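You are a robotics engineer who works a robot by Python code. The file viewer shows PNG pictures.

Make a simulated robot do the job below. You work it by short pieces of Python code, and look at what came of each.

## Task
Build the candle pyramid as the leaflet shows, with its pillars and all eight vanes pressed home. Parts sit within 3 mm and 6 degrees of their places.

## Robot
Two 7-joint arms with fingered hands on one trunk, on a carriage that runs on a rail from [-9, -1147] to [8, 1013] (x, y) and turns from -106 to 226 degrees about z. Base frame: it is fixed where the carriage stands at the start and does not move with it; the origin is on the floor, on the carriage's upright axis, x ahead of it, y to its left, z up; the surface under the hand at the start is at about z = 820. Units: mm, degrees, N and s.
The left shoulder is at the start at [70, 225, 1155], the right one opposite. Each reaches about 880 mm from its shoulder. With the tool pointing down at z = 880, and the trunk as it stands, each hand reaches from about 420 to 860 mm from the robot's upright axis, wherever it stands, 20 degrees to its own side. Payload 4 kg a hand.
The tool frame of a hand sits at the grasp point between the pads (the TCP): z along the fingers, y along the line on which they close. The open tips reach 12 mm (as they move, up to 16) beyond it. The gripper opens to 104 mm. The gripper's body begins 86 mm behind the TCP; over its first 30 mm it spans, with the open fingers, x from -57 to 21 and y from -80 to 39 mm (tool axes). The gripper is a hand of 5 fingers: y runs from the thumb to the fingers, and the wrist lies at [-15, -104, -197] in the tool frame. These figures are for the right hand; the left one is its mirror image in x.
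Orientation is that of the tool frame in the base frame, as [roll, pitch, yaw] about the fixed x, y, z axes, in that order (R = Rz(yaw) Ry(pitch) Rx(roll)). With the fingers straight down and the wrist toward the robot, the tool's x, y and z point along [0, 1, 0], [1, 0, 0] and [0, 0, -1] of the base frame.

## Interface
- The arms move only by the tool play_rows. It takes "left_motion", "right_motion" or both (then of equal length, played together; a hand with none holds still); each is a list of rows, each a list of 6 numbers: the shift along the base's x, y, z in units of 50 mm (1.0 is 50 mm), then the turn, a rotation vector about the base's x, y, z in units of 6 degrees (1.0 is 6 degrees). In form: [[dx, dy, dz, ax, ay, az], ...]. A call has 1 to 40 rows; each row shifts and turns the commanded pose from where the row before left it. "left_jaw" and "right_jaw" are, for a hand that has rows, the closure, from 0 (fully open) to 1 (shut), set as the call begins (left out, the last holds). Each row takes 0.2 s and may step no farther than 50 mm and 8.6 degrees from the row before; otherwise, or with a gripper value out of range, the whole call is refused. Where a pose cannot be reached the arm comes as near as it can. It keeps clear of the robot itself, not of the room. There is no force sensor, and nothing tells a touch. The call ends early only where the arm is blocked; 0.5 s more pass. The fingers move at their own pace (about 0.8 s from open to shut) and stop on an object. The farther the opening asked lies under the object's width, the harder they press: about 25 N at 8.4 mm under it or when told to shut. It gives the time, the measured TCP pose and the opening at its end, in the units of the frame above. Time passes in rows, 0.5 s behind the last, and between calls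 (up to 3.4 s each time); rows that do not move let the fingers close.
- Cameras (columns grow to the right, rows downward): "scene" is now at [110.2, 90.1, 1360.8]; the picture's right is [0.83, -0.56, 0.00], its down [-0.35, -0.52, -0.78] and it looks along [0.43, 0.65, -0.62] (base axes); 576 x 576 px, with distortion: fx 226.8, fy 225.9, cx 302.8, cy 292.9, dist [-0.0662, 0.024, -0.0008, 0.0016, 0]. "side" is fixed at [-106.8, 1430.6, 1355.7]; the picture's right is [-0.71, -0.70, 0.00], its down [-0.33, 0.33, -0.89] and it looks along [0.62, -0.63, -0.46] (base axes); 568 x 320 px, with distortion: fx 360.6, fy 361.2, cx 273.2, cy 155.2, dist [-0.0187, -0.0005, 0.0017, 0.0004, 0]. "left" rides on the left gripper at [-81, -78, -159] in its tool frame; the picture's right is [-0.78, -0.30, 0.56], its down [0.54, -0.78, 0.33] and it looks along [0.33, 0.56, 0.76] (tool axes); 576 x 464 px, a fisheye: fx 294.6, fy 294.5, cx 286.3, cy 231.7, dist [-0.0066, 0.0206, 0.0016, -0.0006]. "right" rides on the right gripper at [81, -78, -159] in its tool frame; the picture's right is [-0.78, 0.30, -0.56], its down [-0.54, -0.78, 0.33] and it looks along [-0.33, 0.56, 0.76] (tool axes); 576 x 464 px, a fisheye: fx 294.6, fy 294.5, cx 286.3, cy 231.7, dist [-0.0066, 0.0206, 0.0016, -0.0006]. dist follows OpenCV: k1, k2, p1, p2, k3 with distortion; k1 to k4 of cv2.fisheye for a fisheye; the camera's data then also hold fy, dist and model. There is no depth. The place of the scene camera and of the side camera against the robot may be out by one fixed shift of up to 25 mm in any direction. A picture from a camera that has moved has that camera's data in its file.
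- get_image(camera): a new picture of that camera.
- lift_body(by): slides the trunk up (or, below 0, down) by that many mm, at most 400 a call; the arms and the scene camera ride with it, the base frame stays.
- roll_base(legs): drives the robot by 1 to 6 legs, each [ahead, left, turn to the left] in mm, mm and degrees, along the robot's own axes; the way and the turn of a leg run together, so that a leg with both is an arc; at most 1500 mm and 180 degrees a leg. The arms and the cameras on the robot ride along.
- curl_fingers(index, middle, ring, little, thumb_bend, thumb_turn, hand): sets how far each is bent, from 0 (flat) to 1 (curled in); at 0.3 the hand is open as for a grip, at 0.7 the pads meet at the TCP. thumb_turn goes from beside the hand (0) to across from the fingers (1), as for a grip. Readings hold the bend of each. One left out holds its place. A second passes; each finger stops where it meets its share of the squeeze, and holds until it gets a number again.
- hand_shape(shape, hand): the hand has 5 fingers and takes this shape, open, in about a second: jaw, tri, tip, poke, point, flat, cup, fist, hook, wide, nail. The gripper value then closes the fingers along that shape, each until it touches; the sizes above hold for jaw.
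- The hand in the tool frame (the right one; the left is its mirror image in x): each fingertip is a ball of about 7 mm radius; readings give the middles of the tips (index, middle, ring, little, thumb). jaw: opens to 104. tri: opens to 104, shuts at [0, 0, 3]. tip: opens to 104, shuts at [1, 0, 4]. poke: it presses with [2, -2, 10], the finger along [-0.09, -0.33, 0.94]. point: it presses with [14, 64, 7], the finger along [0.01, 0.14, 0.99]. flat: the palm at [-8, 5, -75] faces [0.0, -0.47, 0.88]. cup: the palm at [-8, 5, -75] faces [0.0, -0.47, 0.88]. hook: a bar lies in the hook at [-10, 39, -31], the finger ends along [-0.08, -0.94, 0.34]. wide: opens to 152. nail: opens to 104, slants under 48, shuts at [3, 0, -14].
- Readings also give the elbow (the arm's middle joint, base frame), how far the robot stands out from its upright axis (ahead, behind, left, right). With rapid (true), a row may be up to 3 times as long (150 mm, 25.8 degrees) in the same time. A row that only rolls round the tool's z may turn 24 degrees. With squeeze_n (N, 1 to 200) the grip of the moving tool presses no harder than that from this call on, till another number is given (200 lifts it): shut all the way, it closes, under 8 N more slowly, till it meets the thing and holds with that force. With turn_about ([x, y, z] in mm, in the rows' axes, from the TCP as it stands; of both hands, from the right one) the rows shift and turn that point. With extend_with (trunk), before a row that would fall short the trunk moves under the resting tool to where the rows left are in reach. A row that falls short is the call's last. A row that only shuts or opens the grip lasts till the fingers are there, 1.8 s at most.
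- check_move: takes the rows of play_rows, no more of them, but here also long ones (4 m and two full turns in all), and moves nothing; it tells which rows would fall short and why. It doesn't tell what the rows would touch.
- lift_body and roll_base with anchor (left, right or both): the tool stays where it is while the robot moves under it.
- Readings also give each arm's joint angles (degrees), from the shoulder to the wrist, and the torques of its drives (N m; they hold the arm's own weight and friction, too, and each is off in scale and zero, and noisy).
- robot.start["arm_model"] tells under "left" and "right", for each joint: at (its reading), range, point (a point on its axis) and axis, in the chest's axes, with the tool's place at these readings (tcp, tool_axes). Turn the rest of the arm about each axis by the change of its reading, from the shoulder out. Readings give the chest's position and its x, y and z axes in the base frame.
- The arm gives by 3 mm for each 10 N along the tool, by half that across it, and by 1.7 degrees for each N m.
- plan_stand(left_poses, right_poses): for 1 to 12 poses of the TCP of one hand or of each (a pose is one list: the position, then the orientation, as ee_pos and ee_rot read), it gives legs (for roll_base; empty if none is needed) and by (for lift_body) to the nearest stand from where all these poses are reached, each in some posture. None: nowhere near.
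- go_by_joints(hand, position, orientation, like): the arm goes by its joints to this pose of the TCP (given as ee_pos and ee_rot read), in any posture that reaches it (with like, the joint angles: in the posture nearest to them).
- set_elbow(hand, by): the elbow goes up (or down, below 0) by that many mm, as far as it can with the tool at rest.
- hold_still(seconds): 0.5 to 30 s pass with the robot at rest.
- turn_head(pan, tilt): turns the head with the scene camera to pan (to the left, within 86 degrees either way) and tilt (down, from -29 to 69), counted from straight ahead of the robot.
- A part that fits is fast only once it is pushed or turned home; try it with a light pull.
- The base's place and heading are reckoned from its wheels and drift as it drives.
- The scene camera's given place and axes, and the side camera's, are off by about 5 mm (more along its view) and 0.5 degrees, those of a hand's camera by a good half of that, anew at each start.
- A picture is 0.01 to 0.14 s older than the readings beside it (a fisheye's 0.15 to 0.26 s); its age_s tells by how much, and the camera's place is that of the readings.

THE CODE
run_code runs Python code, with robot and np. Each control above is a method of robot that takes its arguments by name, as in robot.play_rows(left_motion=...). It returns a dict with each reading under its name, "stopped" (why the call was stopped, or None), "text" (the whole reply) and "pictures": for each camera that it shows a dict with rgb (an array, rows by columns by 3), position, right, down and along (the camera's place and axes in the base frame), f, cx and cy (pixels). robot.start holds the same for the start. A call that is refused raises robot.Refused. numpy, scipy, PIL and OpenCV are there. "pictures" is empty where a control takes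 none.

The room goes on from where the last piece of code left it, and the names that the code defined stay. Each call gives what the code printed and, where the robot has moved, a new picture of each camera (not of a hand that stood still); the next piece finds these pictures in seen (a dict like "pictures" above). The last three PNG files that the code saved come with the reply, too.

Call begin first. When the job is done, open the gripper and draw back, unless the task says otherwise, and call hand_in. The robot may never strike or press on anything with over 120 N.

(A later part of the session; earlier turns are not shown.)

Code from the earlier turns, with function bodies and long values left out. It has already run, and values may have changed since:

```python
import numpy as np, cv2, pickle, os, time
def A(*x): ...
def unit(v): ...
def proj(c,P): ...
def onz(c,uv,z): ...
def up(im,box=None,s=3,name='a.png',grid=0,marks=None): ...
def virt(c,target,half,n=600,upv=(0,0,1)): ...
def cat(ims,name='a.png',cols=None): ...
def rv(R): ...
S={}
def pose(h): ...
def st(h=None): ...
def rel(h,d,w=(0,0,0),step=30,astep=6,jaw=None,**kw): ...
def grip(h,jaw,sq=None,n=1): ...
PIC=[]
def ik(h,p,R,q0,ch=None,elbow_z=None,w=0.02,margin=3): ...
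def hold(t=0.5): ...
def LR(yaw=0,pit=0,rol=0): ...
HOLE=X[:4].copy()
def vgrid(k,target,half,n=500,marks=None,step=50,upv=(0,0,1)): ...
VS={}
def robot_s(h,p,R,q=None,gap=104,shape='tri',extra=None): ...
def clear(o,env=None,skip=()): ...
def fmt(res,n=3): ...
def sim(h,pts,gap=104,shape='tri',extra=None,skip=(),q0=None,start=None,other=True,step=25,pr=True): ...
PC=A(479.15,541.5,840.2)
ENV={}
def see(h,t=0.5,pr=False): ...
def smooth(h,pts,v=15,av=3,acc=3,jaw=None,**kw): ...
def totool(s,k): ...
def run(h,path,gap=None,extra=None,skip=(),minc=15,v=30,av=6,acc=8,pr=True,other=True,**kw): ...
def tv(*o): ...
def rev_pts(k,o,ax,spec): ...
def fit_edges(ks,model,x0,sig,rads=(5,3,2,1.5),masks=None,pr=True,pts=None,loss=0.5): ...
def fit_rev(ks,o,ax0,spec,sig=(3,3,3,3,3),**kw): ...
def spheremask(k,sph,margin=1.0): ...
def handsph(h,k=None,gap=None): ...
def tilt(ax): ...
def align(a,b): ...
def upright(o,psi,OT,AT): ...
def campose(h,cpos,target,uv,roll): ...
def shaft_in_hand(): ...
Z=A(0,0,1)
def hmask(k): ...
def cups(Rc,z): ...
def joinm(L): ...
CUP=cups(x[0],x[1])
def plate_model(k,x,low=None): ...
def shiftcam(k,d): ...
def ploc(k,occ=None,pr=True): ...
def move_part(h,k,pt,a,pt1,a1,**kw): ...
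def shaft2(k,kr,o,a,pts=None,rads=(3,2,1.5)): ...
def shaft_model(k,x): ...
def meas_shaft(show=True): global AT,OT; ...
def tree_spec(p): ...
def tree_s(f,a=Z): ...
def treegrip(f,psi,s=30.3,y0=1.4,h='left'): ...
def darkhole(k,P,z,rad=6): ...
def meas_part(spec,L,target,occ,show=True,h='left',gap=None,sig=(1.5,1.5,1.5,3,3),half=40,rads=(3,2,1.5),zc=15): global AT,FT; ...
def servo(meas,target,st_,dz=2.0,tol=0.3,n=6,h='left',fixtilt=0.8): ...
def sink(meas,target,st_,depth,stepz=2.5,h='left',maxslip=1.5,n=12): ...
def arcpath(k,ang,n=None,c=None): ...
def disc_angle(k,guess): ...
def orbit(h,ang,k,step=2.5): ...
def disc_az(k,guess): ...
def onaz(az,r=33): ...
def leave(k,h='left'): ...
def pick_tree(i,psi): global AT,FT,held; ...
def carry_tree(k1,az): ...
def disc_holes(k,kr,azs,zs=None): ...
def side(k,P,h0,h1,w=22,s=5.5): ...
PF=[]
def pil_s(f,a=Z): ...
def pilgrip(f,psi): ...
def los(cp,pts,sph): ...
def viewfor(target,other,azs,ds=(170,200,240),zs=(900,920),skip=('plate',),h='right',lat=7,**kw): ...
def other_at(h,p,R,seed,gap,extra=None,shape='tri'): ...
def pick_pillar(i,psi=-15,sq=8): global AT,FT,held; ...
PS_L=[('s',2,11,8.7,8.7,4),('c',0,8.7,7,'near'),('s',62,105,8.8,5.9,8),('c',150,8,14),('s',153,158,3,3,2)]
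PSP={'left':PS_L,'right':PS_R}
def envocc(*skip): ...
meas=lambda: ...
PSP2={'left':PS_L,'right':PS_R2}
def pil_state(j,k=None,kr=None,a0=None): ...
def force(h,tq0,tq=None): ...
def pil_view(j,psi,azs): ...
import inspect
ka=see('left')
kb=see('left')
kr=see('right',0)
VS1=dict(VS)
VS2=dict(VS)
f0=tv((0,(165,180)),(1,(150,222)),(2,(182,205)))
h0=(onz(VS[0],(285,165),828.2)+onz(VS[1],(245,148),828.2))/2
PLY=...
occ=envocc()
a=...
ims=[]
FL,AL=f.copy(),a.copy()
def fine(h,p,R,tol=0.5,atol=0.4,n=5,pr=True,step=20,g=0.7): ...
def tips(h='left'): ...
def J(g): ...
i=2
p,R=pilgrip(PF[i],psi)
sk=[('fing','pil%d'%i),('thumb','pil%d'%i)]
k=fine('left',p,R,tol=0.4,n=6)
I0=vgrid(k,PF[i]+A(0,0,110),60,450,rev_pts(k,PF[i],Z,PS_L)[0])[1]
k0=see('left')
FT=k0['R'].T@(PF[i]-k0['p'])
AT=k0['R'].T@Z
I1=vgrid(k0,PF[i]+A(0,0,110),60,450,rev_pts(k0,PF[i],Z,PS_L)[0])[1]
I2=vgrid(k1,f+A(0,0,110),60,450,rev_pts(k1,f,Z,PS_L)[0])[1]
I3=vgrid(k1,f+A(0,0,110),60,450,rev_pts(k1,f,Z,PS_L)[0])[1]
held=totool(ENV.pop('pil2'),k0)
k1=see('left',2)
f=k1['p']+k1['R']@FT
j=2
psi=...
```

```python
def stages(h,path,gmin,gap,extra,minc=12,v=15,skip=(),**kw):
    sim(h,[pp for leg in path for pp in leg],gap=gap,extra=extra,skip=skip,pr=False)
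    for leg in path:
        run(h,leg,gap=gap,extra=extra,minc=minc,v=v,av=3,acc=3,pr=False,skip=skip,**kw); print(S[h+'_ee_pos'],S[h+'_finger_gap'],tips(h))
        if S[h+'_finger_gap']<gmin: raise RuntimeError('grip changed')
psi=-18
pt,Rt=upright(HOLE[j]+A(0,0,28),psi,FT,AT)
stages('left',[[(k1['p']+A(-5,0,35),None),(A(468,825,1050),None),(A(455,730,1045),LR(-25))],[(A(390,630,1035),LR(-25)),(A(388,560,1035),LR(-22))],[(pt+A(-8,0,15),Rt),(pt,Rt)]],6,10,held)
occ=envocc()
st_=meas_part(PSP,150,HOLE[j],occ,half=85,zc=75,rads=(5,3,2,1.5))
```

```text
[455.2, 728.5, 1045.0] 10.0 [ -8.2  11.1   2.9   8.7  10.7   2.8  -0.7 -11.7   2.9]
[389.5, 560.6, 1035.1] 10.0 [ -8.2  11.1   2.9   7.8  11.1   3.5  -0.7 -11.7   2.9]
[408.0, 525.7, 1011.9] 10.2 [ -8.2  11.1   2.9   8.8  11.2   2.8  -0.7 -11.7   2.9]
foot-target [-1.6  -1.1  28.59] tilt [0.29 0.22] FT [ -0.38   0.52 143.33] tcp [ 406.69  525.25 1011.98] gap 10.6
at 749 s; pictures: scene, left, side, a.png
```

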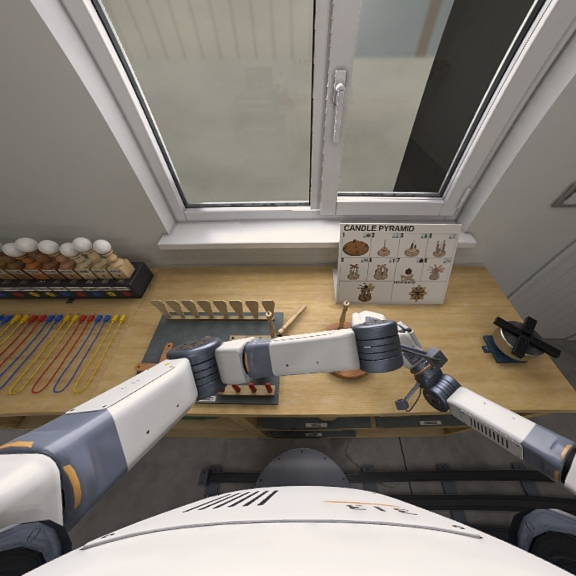

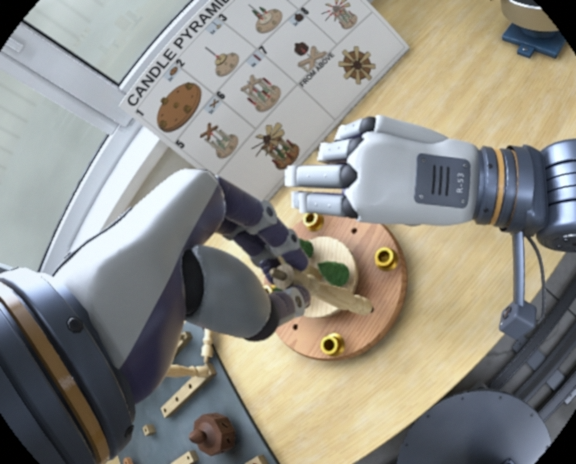

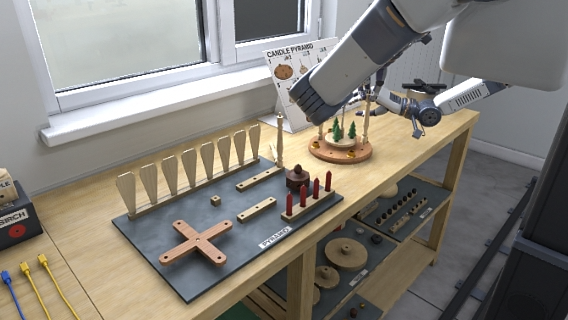

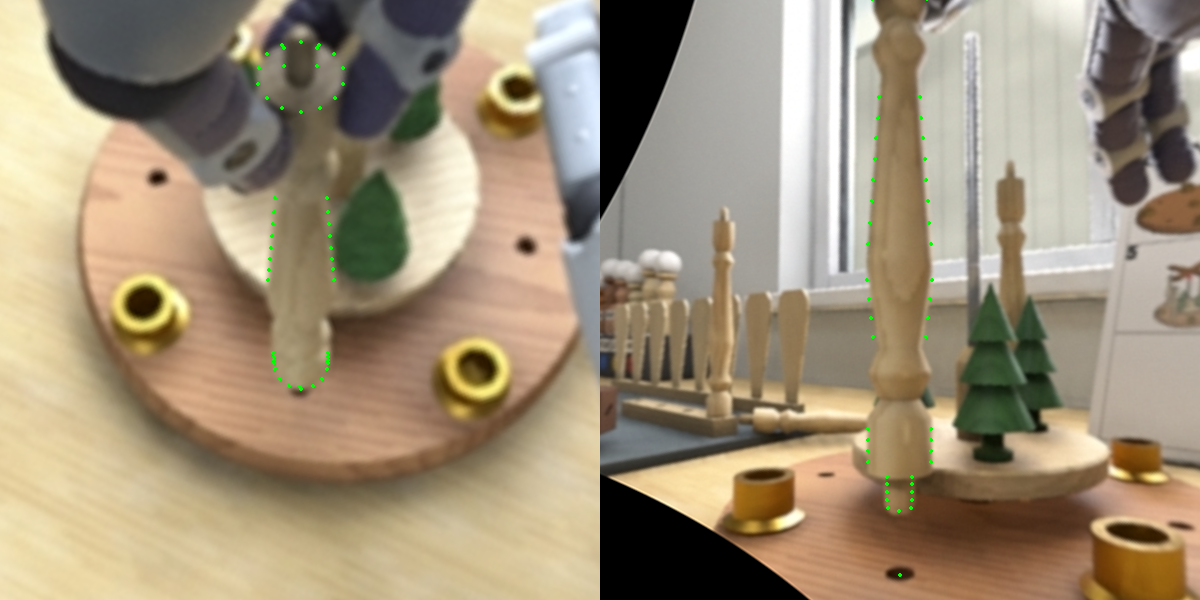

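```python
tg=HOLE[j]+A(0,0,10.5)
meas=lambda:meas_part(PSP,150,tg,occ,half=35,zc=8)
st_=servo(meas,tg,st_,fixtilt=1.5)
st_=sink(meas,tg,st_,10.5,maxslip=1.2)
```

```text
foot-target [-2.89 -2.66  4.81] tilt [0.84 1.05] FT [ -3.26  -0.79 142.  ] tcp [407.55 526.08 997.37] gap 10.7
foot-target [ 0.21 -0.41  1.21] tilt [1.05 1.18] FT [ -3.71  -1.11 142.12] tcp [411.02 528.66 993.89] gap 10.8
foot-target [-0.19 -0.93  1.28] tilt [1.46 1.5 ] FT [ -4.18  -1.21 143.19] tcp [410.89 528.63 995.04] gap 10.8
foot-target [-0.55 -0.42  2.22] tilt [1.62 1.7 ] FT [ -4.75  -1.27 143.33] tcp [410.79 529.6  996.11] gap 10.8
foot-target [ 0.74 -0.46  2.21] tilt [1.52 1.68] FT [ -4.75  -1.18 143.17] tcp [411.93 529.59 995.94] gap 10.8
foot-target [-1.01  0.13  3.37] tilt [1.51 1.89] FT [ -5.34  -1.71 142.15] tcp [410.98 530.57 996.07] gap 10.7
foot-target [-0.75  0.1   0.95] tilt [1.42 1.89] FT [ -5.37  -1.46 142.17] tcp [410.99 530.65 993.68] gap 10.6
foot-target [ 0.18  0.67 -2.4 ] tilt [1.56 1.76] FT [ -4.6   -1.27 143.07] tcp [411.53 530.56 991.22] gap 10.6
foot-target [ 0.48 -0.04 -4.99] tilt [1.78 2.02] FT [ -5.42  -1.91 142.88] tcp [412.58 530.45 988.45] gap 10.6
foot-target [-0.02 -0.49 -7.12] tilt [1.97 2.16] FT [ -5.88  -2.06 143.16] tcp [412.51 530.39 986.59] gap 10.6
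foot-target [-0.45  0.04 -9.82] tilt [2.28 2.28] FT [ -6.26  -2.4  143.5 ] tcp [412.42 531.21 984.23] gap 10.6
slipped in the grip
at 762 s; pictures: scene, left, side, a.png
```

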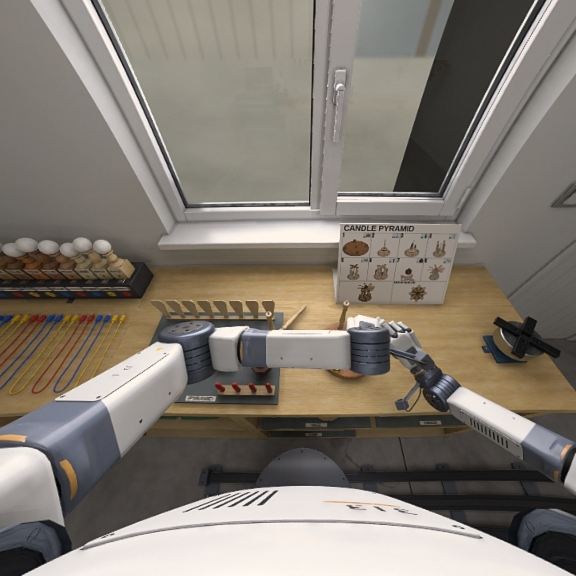

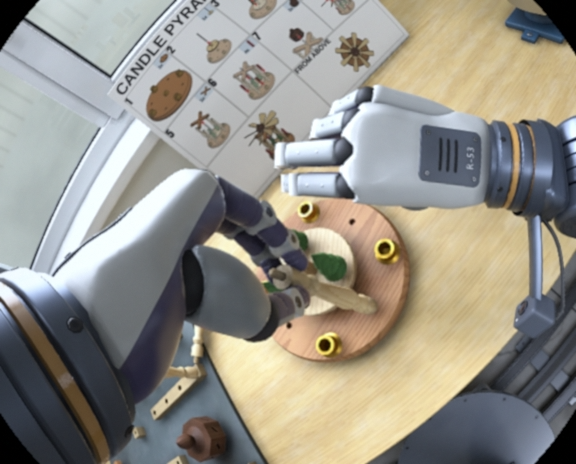

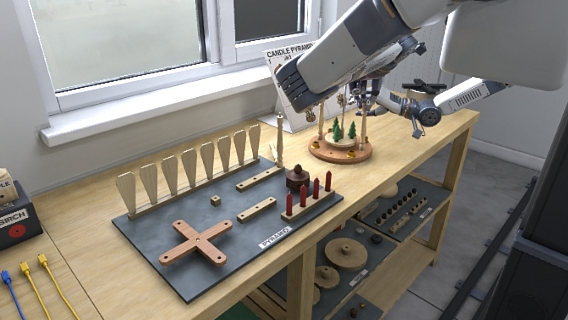

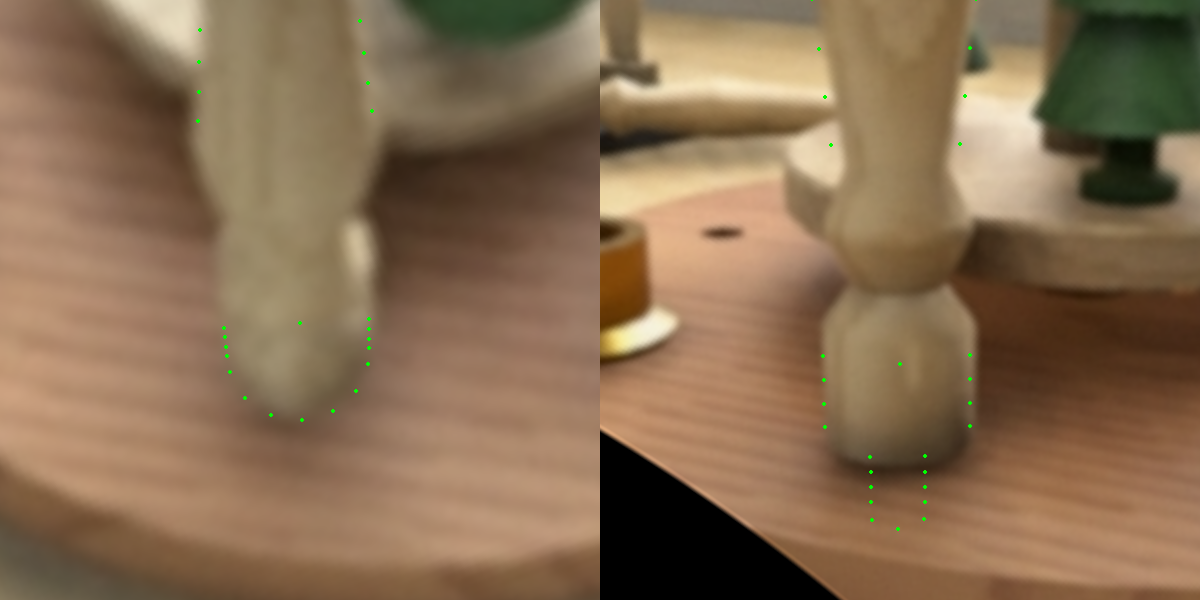

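```python
def seat(j,press=(2,2,2,4,3)):
    for it in range(3):
        k,kr,f,a=pil_state(j)
        if np.linalg.norm(tilt(a))<0.45: break
        rel('left',np.r_[-(a*141)[:2]*0.9,0],step=2)
    grip('left',J(3.5),sq=20); hold(0.5); tq0=A(S['left_joint torques']); print(tips())
    k,kr,f,a=pil_state(j); z0=k['p'][2]
    for d in press:
        rel('left',A(0,0,-d),step=1.5); k,kr,f,a=pil_state(j); F=force('left',tq0); print('   F',F,tips())
        if F[2]<-24: break
    return k,kr,f,a,tq0
def showpil(j,k,kr,f,a,name='a.png'):
    ims=[]
    for c,P,hf in((k,HOLE[j]+A(0,0,100),70),(kr,HOLE[j]+A(0,0,8),25),(kr,HOLE[j]+A(0,0,85),100)):
        v=virt(c,P,hf,600); ims.append(up(v,None,1,None,marks=proj(v,rev_pts(c,f,a,PSP2[c['cam']])[0])))
    cat(ims,name)
k,kr,f,a,tq0=seat(j); showpil(j,k,kr,f,a)
```

```text
gap 1.29 tilt [1.69 2.35] top off [4.41 6.15] tcp [  3.46   6.24 144.14] open 10.6 tq [13.87, -5.16, 6.22, 4.74, -0.81, 0.32, -0.02]
gap 0.13 tilt [0.36 0.26] top off [0.95 0.68] tcp [ -0.61   1.38 143.6 ] open 10.7 tq [13.16, -5.5, 6.0, 4.99, -0.67, 0.39, -0.01]
[-9.5 11.4  4.3  9.7  9.3  3.5 -0.2 -9.6  2.4]
gap 0.34 tilt [0.52 0.27] top off [1.35 0.72] tcp [ -0.48   1.44 143.94] open 7.9 tq [13.35, -5.79, 5.91, 4.82, -0.6, 0.38, -0.01]
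gap 0.03 tilt [0.1 0.1] top off [0.27 0.27] tcp [ -1.36   1.07 143.66] open 8.7 tq [12.41, -4.32, 5.28, 3.81, -0.54, 0.25, 0.01]
   F [ 1.48 -1.31 -5.1 ] [-10.6   9.5   2.3   9.    9.6   2.8   0.2 -10.1   1.4]
gap 0.13 tilt [0.03 0.14] top off [0.08 0.36] tcp [ -1.49   0.78 143.37] open 9.4 tq [11.63, -4.57, 4.1, 3.75, -0.1, 0.41, 0.08]
   F [ 0.41 -2.29 -7.24] [ -8.8  10.    2.8   9.    9.6   2.8   0.2 -10.1   1.4]
gap -0.08 tilt [ 0.04 -0.07] top off [ 0.1  -0.17] tcp [ -1.19   0.69 143.25] open 9.1 tq [10.27, -3.62, 2.85, 3.11, 0.21, 0.4, 0.04]
   F [  0.53  -2.84 -11.17] [ -8.8  10.    2.8   9.    9.6   2.8  -0.1 -10.9   1.7]
gap 0.12 tilt [ 0.1  -0.11] top off [ 0.27 -0.28] tcp [ -1.1    0.5  142.72] open 9.8 tq [7.61, -2.47, 1.38, 0.91, 0.94, 0.36, 0.0]
   F [  1.06  -4.45 -19.05] [ -8.8  10.    2.8   9.3  10.1   1.8  -0.1 -10.9   1.7]
gap 0.51 tilt [-0.16 -0.23] top off [-0.41 -0.61] tcp [ -2.13  -0.17 139.39] open 10.0 tq [8.11, -1.58, 1.57, 0.94, 0.65, 0.25, -0.08]
   F [  2.08  -3.75 -18.64] [ -8.8  10.    2.8  10.   10.1   3.1   0.3 -10.    1.8]
at 772 s; pictures: scene, left, side, a.png
```

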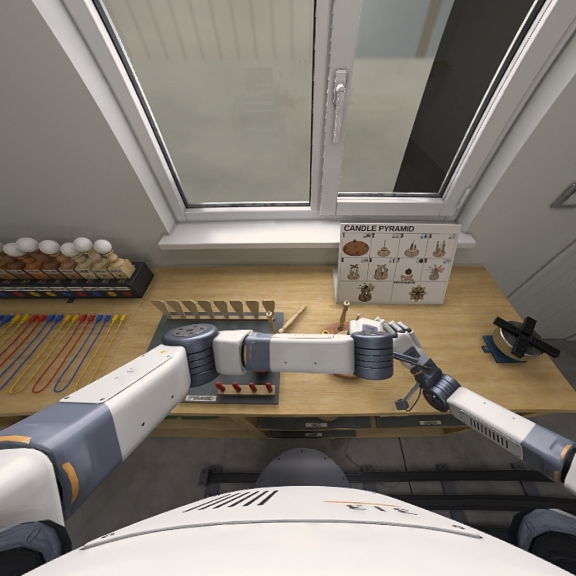

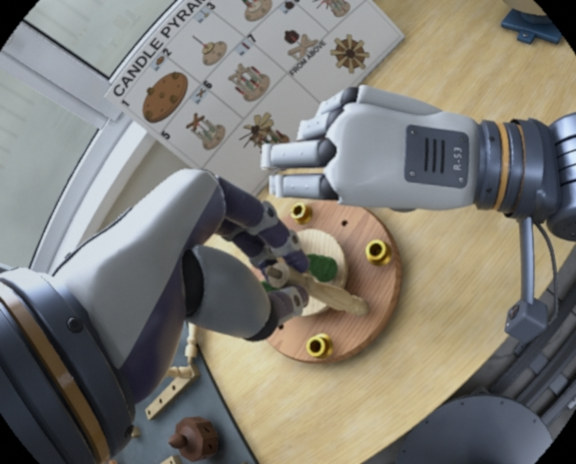

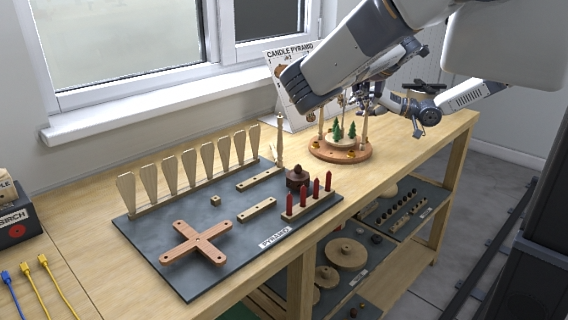

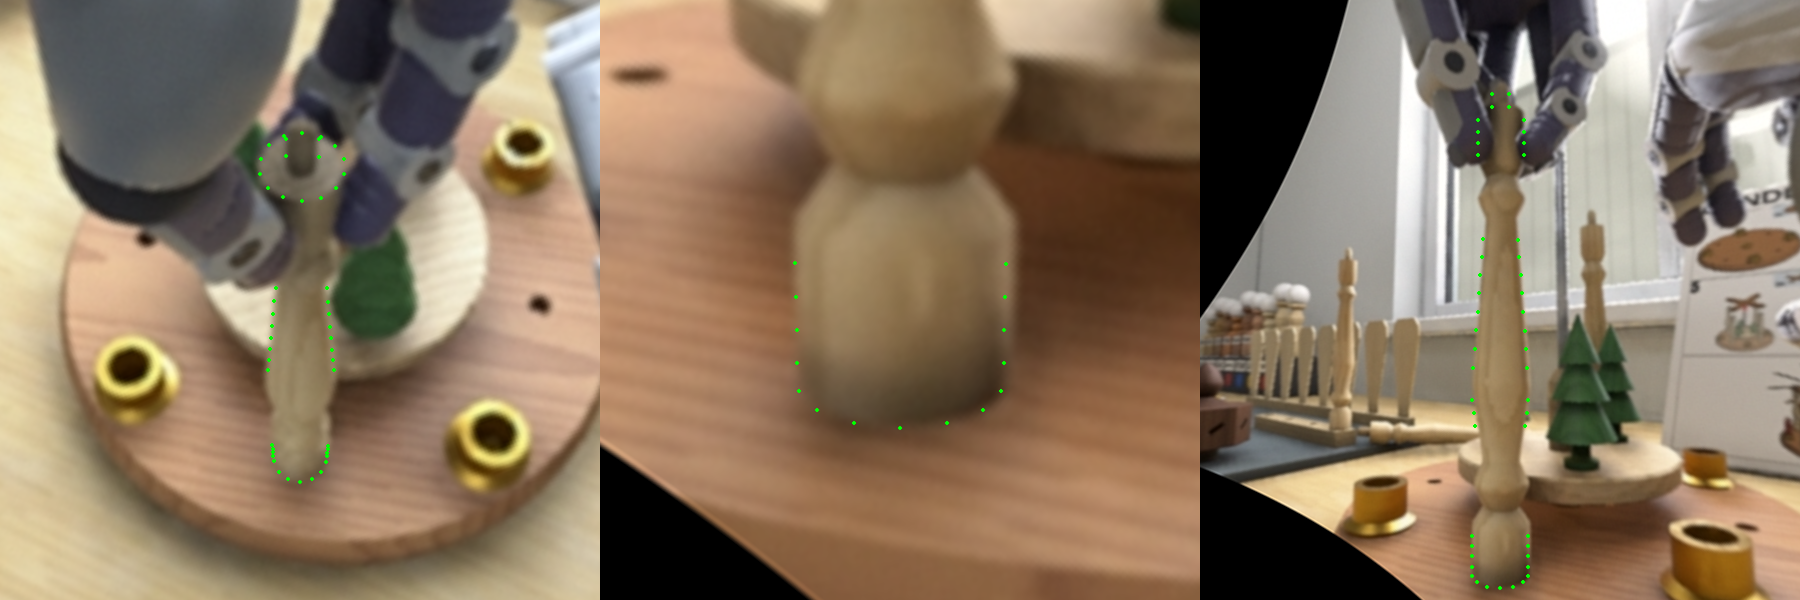

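```python
def pulltest(j,tq0):
    F=force('left',tq0); rel('left',A(0,0,-F[2]*0.42),step=2); hold(0.5); print('eased',force('left',tq0))
    grip('left',0.8); k=see('left'); print(k['p']-HOLE[j])
    p,R=pilgrip(HOLE[j],0); fine('left',A(*(HOLE[j]-k['R']@A(0,1.6,0))[:2],HOLE[j][2]+143.5),k['R'],tol=0.7,n=2)
    rel('left',A(0,0,1),step=2)
    grip('left',J(8),sq=8); hold(0.5); tq=A(S['left_joint torques']); k,kr,f,a=pil_state(j); z0=k['p'][2]
    for d in(1.5,1.5):
        rel('left',A(0,0,d),step=1); k,kr,f,a=pil_state(j); print('   F',force('left',tq),'rise %.2f'%(k['p'][2]-z0))
    showpil(j,k,kr,f,a)
    rel('left',A(0,0,-2.5),step=1); grip('left',0.8); grip('left',0.72)
pulltest(j,tq0)
k,kr,f,a=pil_state(j)
```

```text
eased [ 2.05  0.1  -2.92]
[ -0.66   1.03 138.43]
fine left 1 at [407.08 525.4  984.05] err [ 0.43  0.14 -0.47] [ 0.02  0.01 -0.02]
gap 0.31 tilt [-0.09  0.01] top off [-0.23  0.03] tcp [ -2.02   0.37 145.18] open 10.6 tq [12.96, -5.31, 5.92, 4.99, -0.83, 0.4, -0.02]
gap -0.01 tilt [-0.08  0.07] top off [-0.2   0.19] tcp [ -1.77   0.35 145.72] open 8.1 tq [13.88, -6.05, 6.09, 5.15, -0.76, 0.27, -0.02]
   F [-0.78  0.45  1.72] rise 0.54
gap 0.99 tilt [-0.39  0.01] top off [-1.01  0.03] tcp [ -1.81   0.31 147.65] open 9.6 tq [13.82, -5.54, 6.58, 5.06, -0.88, 0.33, -0.01]
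   F [0.05 0.2  1.35] rise 2.47
gap 0.44 tilt [-0.14  0.03] top off [-0.37  0.09] tcp [ -1.62   0.23 145.31] open 29.1 tq [13.62, -5.66, 6.11, 4.47, -0.8, 0.34, -0.05]
at 786 s; pictures: scene, left, side, a.png
```

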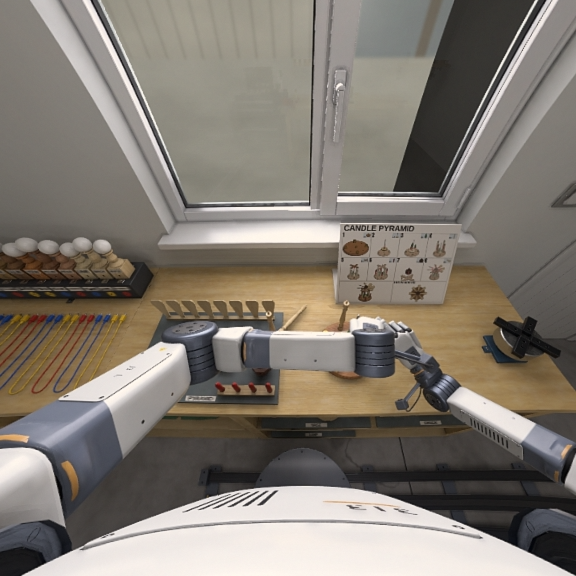

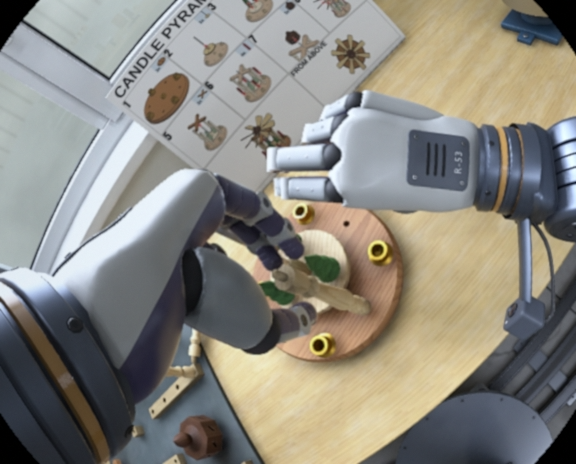

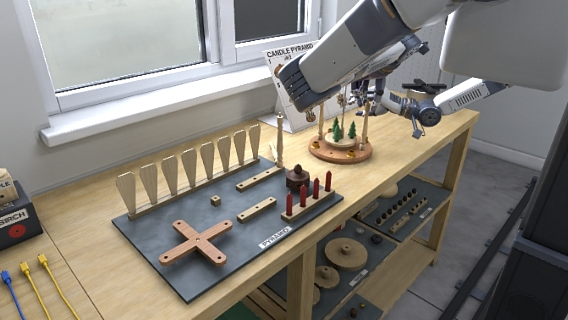

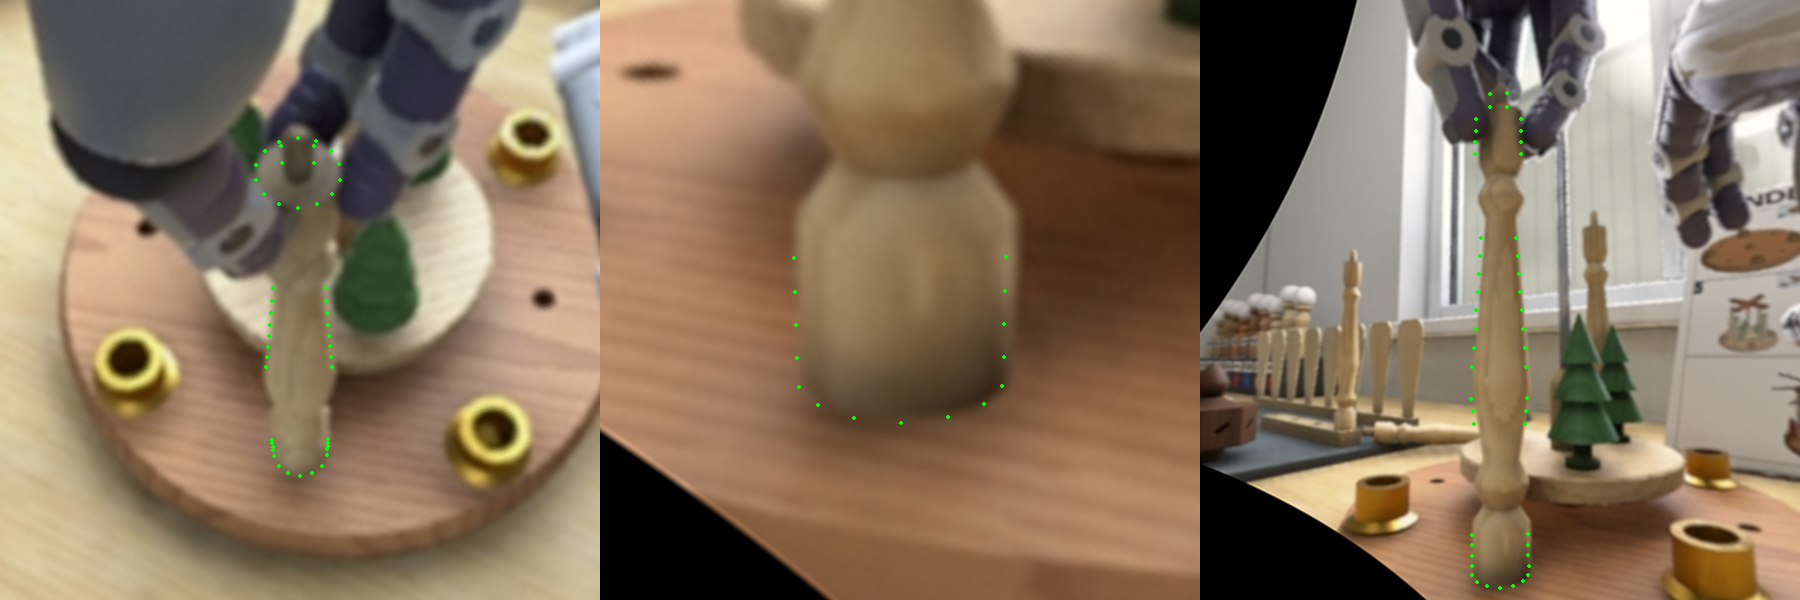

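```python
Rs=[c for c in PIC[-30:] if c['cam']=='right']
print([(c['id'],c['S']['time']) for c in Rs])
def shift(c0,c1,P,half=10):
    k=kr; u=proj(k,P).astype(int); g=lambda c:cv2.cvtColor(np.asarray(c['rgb']).astype(np.uint8),cv2.COLOR_RGB2GRAY)
    p1,s,e=cv2.calcOpticalFlowPyrLK(g(c0),g(c1),np.float32([[proj(k,P)]]),None,winSize=(2*half+1,2*half+1),maxLevel=1)
    d=p1[0,0]-proj(k,P); Jz=proj(k,P+Z)-proj(k,P); Js=proj(k,P+unit(np.cross(Z,P-k['position'])))-proj(k,P)
    return np.linalg.solve(np.c_[Jz,Js],d)
c0=Rs[-4]
for c1 in Rs[-9:]:
    print(c1['id'],'bead',shift(c0,c1,HOLE[2]+A(0,0,22),16),'head',shift(c0,c1,HOLE[2]+A(0,0,120),10),'cup1',shift(c0,c1,CUP[1]-A(0,0,6),16),'cup2',shift(c0,c1,CUP[2]-A(0,0,6),18),'hub',shift(c0,c1,A(417,812,860),10))
```

```text
[(419, 761.1), (421, 762.2), (423, 762.7), (425, 764.3), (427, 765.8), (429, 767.2), (431, 768.5), (433, 769.5), (435, 770.8), (437, 772.1), (442, 779.8), (444, 781.0), (446, 782.5), (448, 785.9)]
429 bead [-0.04 -0.5 ] head [-0.87 -0.94] cup1 [-0.22 -0.31] cup2 [-0.16 -0.04] hub [-0.51  0.2 ]
431 bead [-0.17 -0.34] head [-0.38 -0.59] cup1 [-0.2  -0.33] cup2 [-0.22 -0.21] hub [-0.23 -0.21]
433 bead [-0.27 -0.6 ] head [-0.32 -0.79] cup1 [-0.29 -0.57] cup2 [-0.27 -0.45] hub [-0.26 -0.51]
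435 bead [-0.54 -1.83] head [-43.95 -32.67] cup1 [-0.7 -1.3] cup2 [-0.52 -0.88] hub [-1.18 -0.23]
437 bead [-0.62 -1.41] head [-1.38 -1.98] cup1 [-0.77 -1.32] cup2 [-0.6  -0.94] hub [-0.83 -0.83]
442 bead [-0. -0.] head [-0.  0.] cup1 [-0. -0.] cup2 [0. 0.] hub [0. 0.]
444 bead [ 0.02 -0.07] head [-0.27 -0.09] cup1 [-0.08  0.05] cup2 [-0.04  0.07] hub [-0.22  0.32]
446 bead [ 0.07 -0.  ] head [-0.12  0.09] cup1 [0.02 0.09] cup2 [0.05 0.1 ] hub [-0.05  0.19]
448 bead [ 0.01 -0.33] head [-0.52 -0.68] cup1 [-0.12 -0.04] cup2 [-0.05  0.06] hub [-0.44  0.48]
at 786 s; pictures: none, as the robot has not moved
```

```python
ENV['P2']=pil_s(HOLE[2])
p,R=pose('left'); smooth('left',[(p+A(0,0,35),R),(p+A(-10,0,60),R)],v=10)
run('left',[(A(395,630,1060),LR(-30)),(A(480,720,1075),LR(-25))],minc=15)
for psi in(-40,-25,-10):
    p,R=pilgrip(HOLE[1],psi); q=ik('left',p,R,[40,10,-57,100,20,-70,40])[0]; print(psi,np.round(q),fmt(clear(robot_s('left',p,R,q,30,'tri')),4))
vw=pil_view(1,-25,range(-150,-50,12))
```

```text
[ 395.  630. 1060.] q [ 62.  18. -87. 124.  29. -88.  70.] mg 20  elb [ 364. 1008. 1210.] | fing-P2 36; fing-shaft 51; thumb-P2 53
[ 480.  720. 1075.] q [ 65.  33. -81. 121.  38. -78.  61.] mg 20  elb [ 342. 1093. 1243.] | fing-pil3 86; thumb-pil3 93; fing-shaft 96
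-40 [ 45. -10. -69.  76.  19. -70.  33.] thumb-shaft 24; fing-shaft 38; palm-shaft 48; thumb-P2 48
-25 [ 42. -14. -68.  75.   8. -77.  47.] fing-shaft 28; thumb-shaft 35; palm-shaft 44; thumb-P2 48
-10 [ 40. -18. -66.  72.  -2. -84.  59.] fing-shaft 20; palm-shaft 38; thumb-shaft 45; fing-P0 46
36 candidates
0 49 cam [317. 311. 925.] (80, 170) -75 tcp [502. 338. 978.] q [ -3.  63. -40.  84.  36.  53. -22.] elb [  82.  176. 1200.] cam-table 69; fing-other.fing 75
1 48 cam [347. 338. 925.] (80, 170) -60 tcp [540. 346. 942.] q [  5.  58. -45.  79.  38.  44. -10.] elb [ 106.  193. 1175.] fing-other.fing 69; cam-table 74
2 48 cam [288. 351. 925.] (110, 230) -45 tcp [481. 356. 945.] q [ -6.  60. -41.  85.  44.  51. -13.] elb [  70.  185. 1184.] fing-other.fing 71; cam-table 76
3 48 cam [317. 311. 925.] (80, 170) -60 tcp [510. 319. 949.] q [ -0.  61. -43.  79.  39.  52.  -9.] elb [  88.  182. 1190.] cam-table 73; wrist-table 91
at 791 s; pictures: scene, left, side
```

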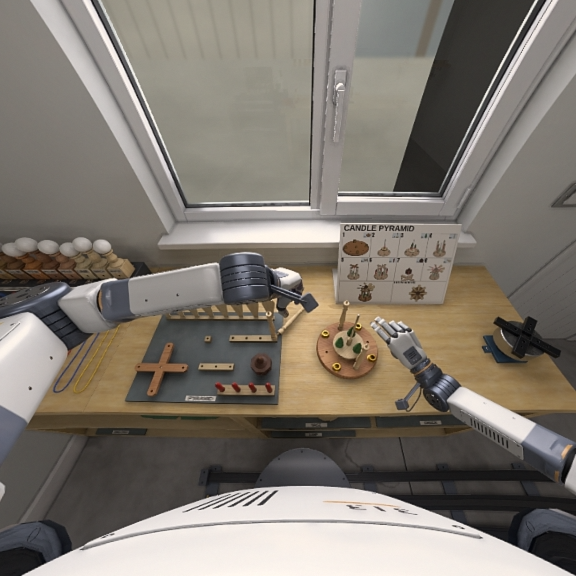

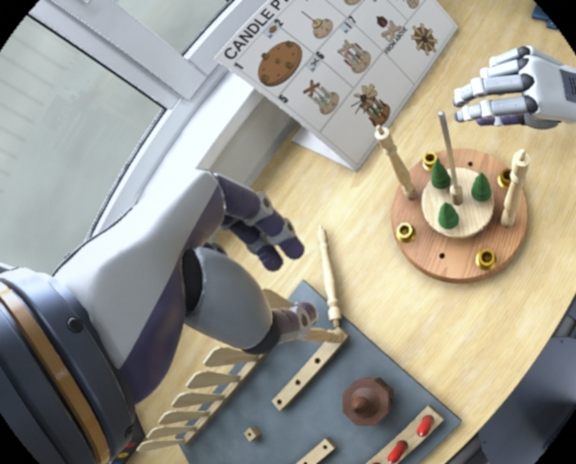

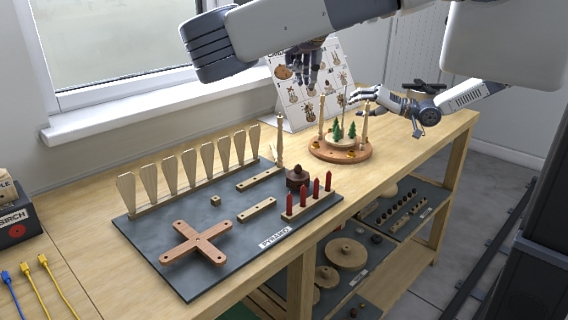

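```python
run('right',[(A(500,400,955),None),(vw[1][1],vw[1][2])],minc=15)
def pick_pillar(i,psi=-15,F=None):
    global FT,AT,held
    F=PF[i] if F is None else F
    p,R=pilgrip(F,psi); sk=[('fing','pil%d'%i),('thumb','pil%d'%i)]
    run('left',[(p+A(0,0,90),R),(p+A(0,0,45),R)],gap=33,skip=sk,pr=False)
    fine('left',p+A(0,0,40),R,tol=1,n=1,pr=False)
    smooth('left',[(p,R)],v=8,acc=3); k=fine('left',p,R,tol=0.4,n=6)
    I0=vgrid(k,F+A(0,0,110),60,450,rev_pts(k,F,Z,PS_L)[0])[1]
    grip('left',J(18),sq=6); grip('left',J(7),sq=14); k0=see('left'); print(S['left_finger_gap'],tips())
    FT=k0['R'].T@(F-k0['p']); AT=k0['R'].T@Z; held=totool(ENV.pop('pil%d'%i),k0)
    rel('left',A(0,0,5),step=2); hold(3); print(S['left_finger_gap'],tips())
    if S['left_finger_gap']<7.5: raise RuntimeError('poor grip')
    smooth('left',[(k0['p']+A(0,0,25),R)],v=4,acc=2); k1=see('left',1); print(S['left_finger_gap'],tips())
    f=k1['p']+k1['R']@FT
    cat([I0,vgrid(k1,f+A(0,0,110),60,450,rev_pts(k1,f,Z,PS_L)[0])[1]])
    return k1
k1=pick_pillar(3); st()
j=1; psi=-25
pt,Rt=upright(HOLE[j]+A(0,0,28),psi,FT,AT)
legs=[[(k1['p']+A(0,0,25),None),(A(530,720,1040),LR(-25))],[(A(600,630,1065),LR(-25)),(A(605,560,1068),LR(-25))],[(A(590,480,1068),LR(-25)),(A(515,460,1060),Rt)],[(pt+A(5,-5,15),Rt),(pt,Rt)]]
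q,w=sim('left',[pp for l in legs for pp in l],gap=10,extra=held)
legs2=[[(k1['p']+A(0,0,25),None),(A(455,720,1040),LR(-25))],[(A(380,620,1055),LR(-30)),(A(358,540,1060),LR(-35))],[(A(390,465,1060),LR(-35)),(A(470,440,1062),Rt)],[(pt+A(0,-8,15),Rt),(pt,Rt)]]
q,w=sim('left',[pp for l in legs2 for pp in l],gap=10,extra=held)
```

```text
[500. 400. 955.] q [ -0.  57. -44.  84.  37.  51. -14.] mg 57  elb [  89.  197. 1166.] | cam-table 56; fing-P2 66; fing-shaft 69
[540. 346. 942.] q [  5.  58. -45.  79.  38.  44. -10.] mg 61  elb [ 106.  193. 1175.] | cam-table 68; wrist-table 85; fore-table 92
fine left 6 at [512.39 784.72 986.69] err [-0.42 -0.15  0.24] [0.16 0.   0.06]
8.9 [ -8.4  11.3   4.1   8.6  11.2   3.7  -0.8 -11.1   2.6]
9.4 [ -8.7  10.8   3.7   8.3  11.3   3.2   0.2 -11.    2. ]
9.4 [ -8.7  10.8   3.7   8.3  11.3   3.2   0.2 -11.    2. ]
left [514.6, 783.7, 1014.1] [180.0, -0.2, 75.2] gap 9.4 q [58.7, 39.7, -81.9, 115.0, 30.2, -71.0, 64.8] elb [308.2, 1125.3, 1227.0]
right [541.1, 347.1, 942.3] [123.1, 25.6, 117.2] gap 42.2 q [4.3, 57.5, -43.7, 78.7, 36.8, 44.0, -9.6] elb [105.6, 192.4, 1171.8]
[ 514.  783. 1038.] q [ 61.  40. -80. 117.  33. -74.  64.] mg 27  elb [ 314. 1127. 1236.] | held-fallen 38; held-tray 54; held-table 60
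[ 530.  720. 1040.] q [ 64.  31. -82. 109.  37. -69.  56.] mg 30  elb [ 344. 1083. 1235.] | held-fallen 37; held-tray 54; held-table 61
[ 600.  630. 1065.] q [ 69.  13. -80.  86.  42. -68.  50.] mg 36  elb [ 388.  983. 1251.] | held-fallen 60; held-table 67; held-tray 68
[ 605.  560. 1068.] q [ 71.   2. -81.  75.  41. -68.  51.] mg 25  elb [ 396.  914. 1256.] | held-P0 39; thumb-P0 70; held-plate 78
[ 590.  480. 1068.] q [ 71. -12. -82.  62.  40. -67.  53.] mg 11  elb [ 386.  837. 1263.] | held-P0 38; held-cups 65; thumb-P0 68
[ 515.  460. 1060.] q [ 69. -12. -85.  75.  35. -75.  63.] mg 11  elb [ 380.  835. 1247.] | held-cups 53; held-shaft 57; held-treeB 58
[ 500.  467. 1027.] q [ 65. -10. -88.  77.  31. -74.  66.] mg 12  elb [ 374.  844. 1228.] | held-shaft 28; held-plate 30; held-treeB 44
[ 495.  472. 1012.] q [ 64.  -9. -89.  78.  30. -73.  67.] mg 14  elb [ 372.  849. 1220.] | held-plate 15; held-shaft 19; held-table 34
[ 514.  783. 1038.] q [ 61.  40. -80. 117.  33. -74.  64.] mg 27  elb [ 314. 1127. 1236.] | held-fallen 38; held-tray 54; held-table 60
[ 455.  720. 1040.] q [ 60.  34. -84. 123.  31. -77.  64.] mg 21  elb [ 330. 1096. 1222.] | held-fallen 44; held-tray 54; held-table 61
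[ 380.  620. 1055.] q [ 60.  15. -87. 124.  27. -90.  71.] mg 20  elb [ 362.  995. 1199.] | held-cups 54; held-plate 64; held-table 64
[ 358.  540. 1060.] q [ 60.   2. -88. 115.  27. -91.  70.] mg 22  elb [ 369.  914. 1197.] | held-P2 34; held-cups 50; fing-P2 59
[ 390.  465. 1060.] q [ 62.  -9. -87.  97.  29. -85.  66.] mg 14  elb [ 367.  850. 1209.] | held-P2 23; fing-P2 54; held-cups 58
[ 470.  440. 1062.] q [ 64. -15. -83.  79.  29. -82.  66.] mg 8  elb [ 365.  817. 1226.] | held-cups 48; held-P2 49; held-treeA 60
[ 495.  464. 1027.] q [ 62. -11. -85.  77.  28. -76.  64.] mg 10  elb [ 366.  840. 1212.] | held-plate 29; held-shaft 30; held-treeB 48
[ 495.  472. 1012.] q [ 61. -10. -86.  78.  27. -75.  64.] mg 13  elb [ 364.  848. 1205.] | held-plate 15; held-shaft 19; held-table 34
at 813 s; pictures: scene, right, left, side, a.png
```

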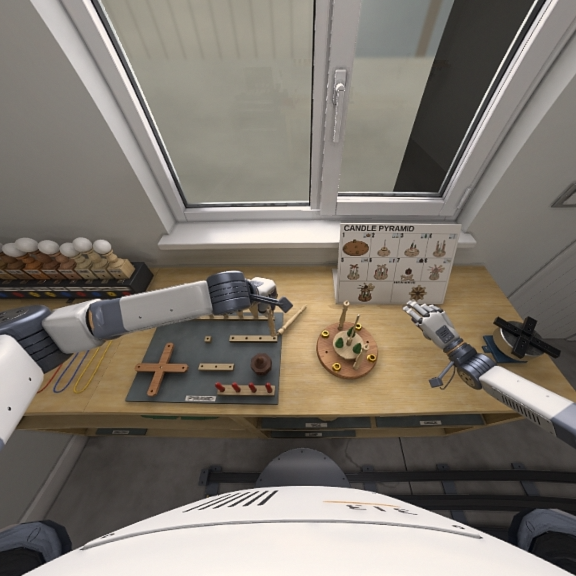

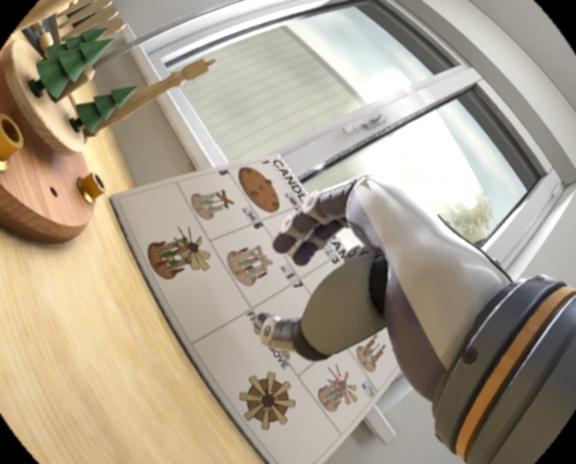

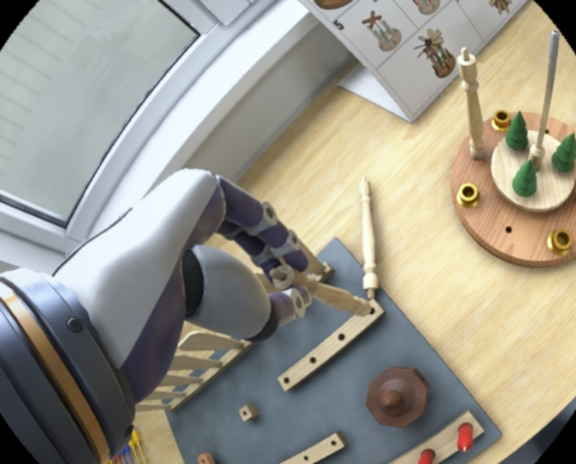

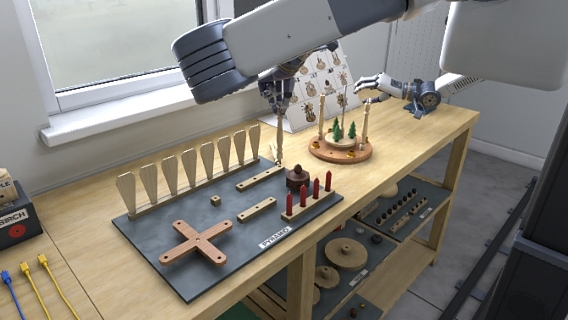

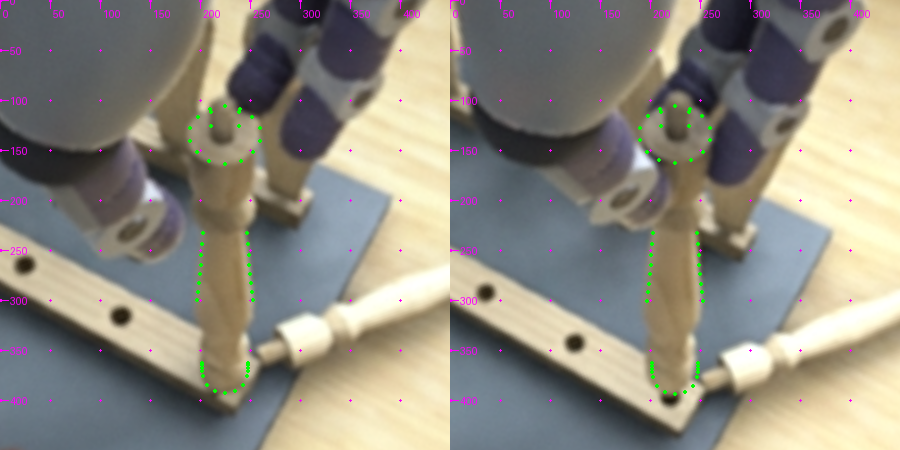

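```python
stages('left',legs,6.5,10,held)
occ=envocc()
st_=meas_part(PSP,150,HOLE[j],occ,half=85,zc=75,rads=(5,3,2,1.5))
```

```text
[528.9, 719.6, 1038.7] 9.1 [ -7.6  10.6   4.3   9.3  11.2   4.6  -0.7 -12.    2.2]
[605.2, 560.9, 1067.3] 9.4 [ -7.6  10.6   4.3   9.3  11.2   4.6  -0.7 -12.    2.2]
[513.8, 460.2, 1061.2] 8.8 [ -7.6  10.6   4.3   9.3  11.2   4.6  -1.8 -11.3   2.8]
[494.5, 471.4, 1011.0] 8.8 [ -7.6  10.6   4.3   9.3  11.2   4.6  -0.5 -11.7   2.9]
foot-target [-2.58  2.41 28.09] tilt [ 1.24 -1.02] FT [  1.75  -2.1  143.8 ] tcp [ 494.67  471.53 1012.17] gap 8.8
at 826 s; pictures: scene, left, side, a.png
```

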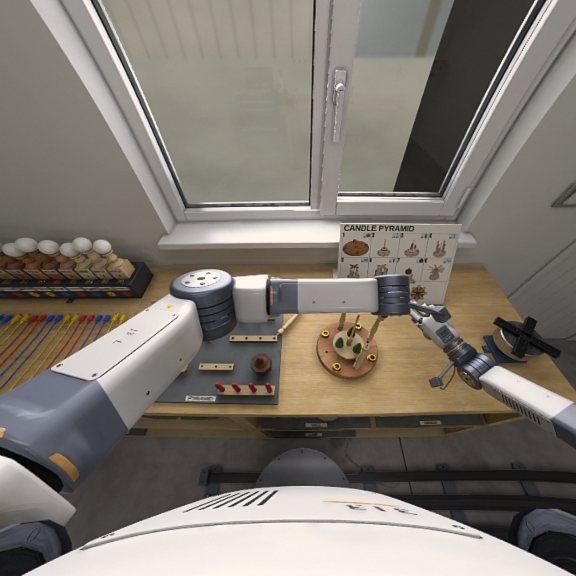

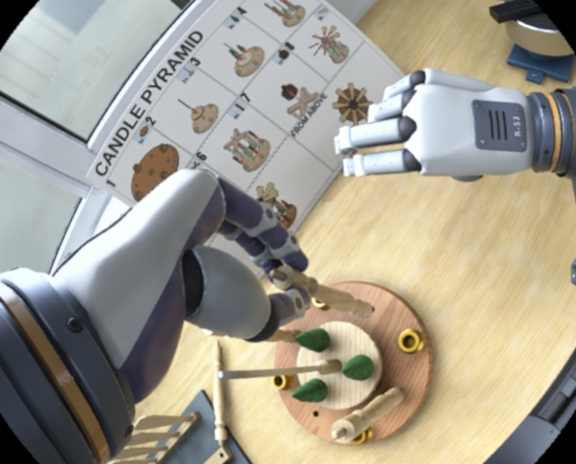

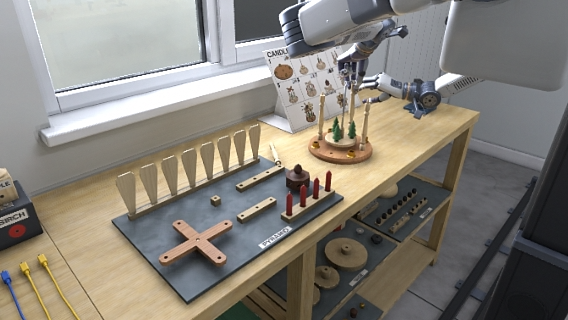

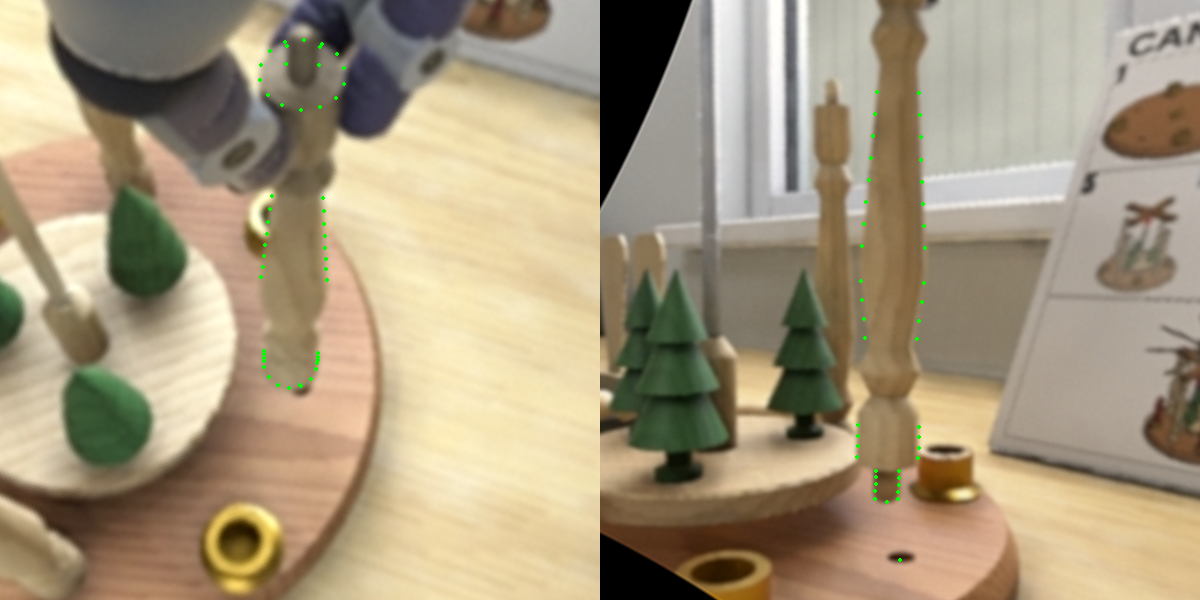

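```python
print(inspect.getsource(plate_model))
k=see('left'); kr=see('right',0)
oc=np.vstack([handsph('left',k),occ,np.c_[held[:,:3]@k['R'].T+k['p'],held[:,3]]])
for c in(k,kr):
    x=fit_edges([c],plate_model,np.zeros(3),[2,2,.5],rads=(3,2,1.5),masks=[spheremask(c,oc,2)])
ims=[]
for c in(k,kr):
    v=virt(c,A(*PC,845),115,900); ims.append(up(v,None,1,None,marks=proj(v,plate_model(c,np.zeros(3))[0])))
cat(ims)
```

```text
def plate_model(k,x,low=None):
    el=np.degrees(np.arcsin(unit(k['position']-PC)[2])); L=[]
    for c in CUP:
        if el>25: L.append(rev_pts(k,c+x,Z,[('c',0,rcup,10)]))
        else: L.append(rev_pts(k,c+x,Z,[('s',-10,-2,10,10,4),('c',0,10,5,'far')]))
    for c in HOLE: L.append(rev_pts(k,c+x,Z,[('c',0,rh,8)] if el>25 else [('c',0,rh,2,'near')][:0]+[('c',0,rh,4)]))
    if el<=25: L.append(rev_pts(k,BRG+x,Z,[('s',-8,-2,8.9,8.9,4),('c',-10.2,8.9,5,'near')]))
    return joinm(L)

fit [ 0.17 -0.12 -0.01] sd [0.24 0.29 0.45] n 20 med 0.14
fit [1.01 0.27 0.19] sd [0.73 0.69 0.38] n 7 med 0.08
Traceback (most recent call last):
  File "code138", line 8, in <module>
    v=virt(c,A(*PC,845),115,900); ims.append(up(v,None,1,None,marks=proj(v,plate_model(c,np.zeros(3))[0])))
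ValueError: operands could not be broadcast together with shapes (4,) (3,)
at 826 s; pictures: scene, side
```

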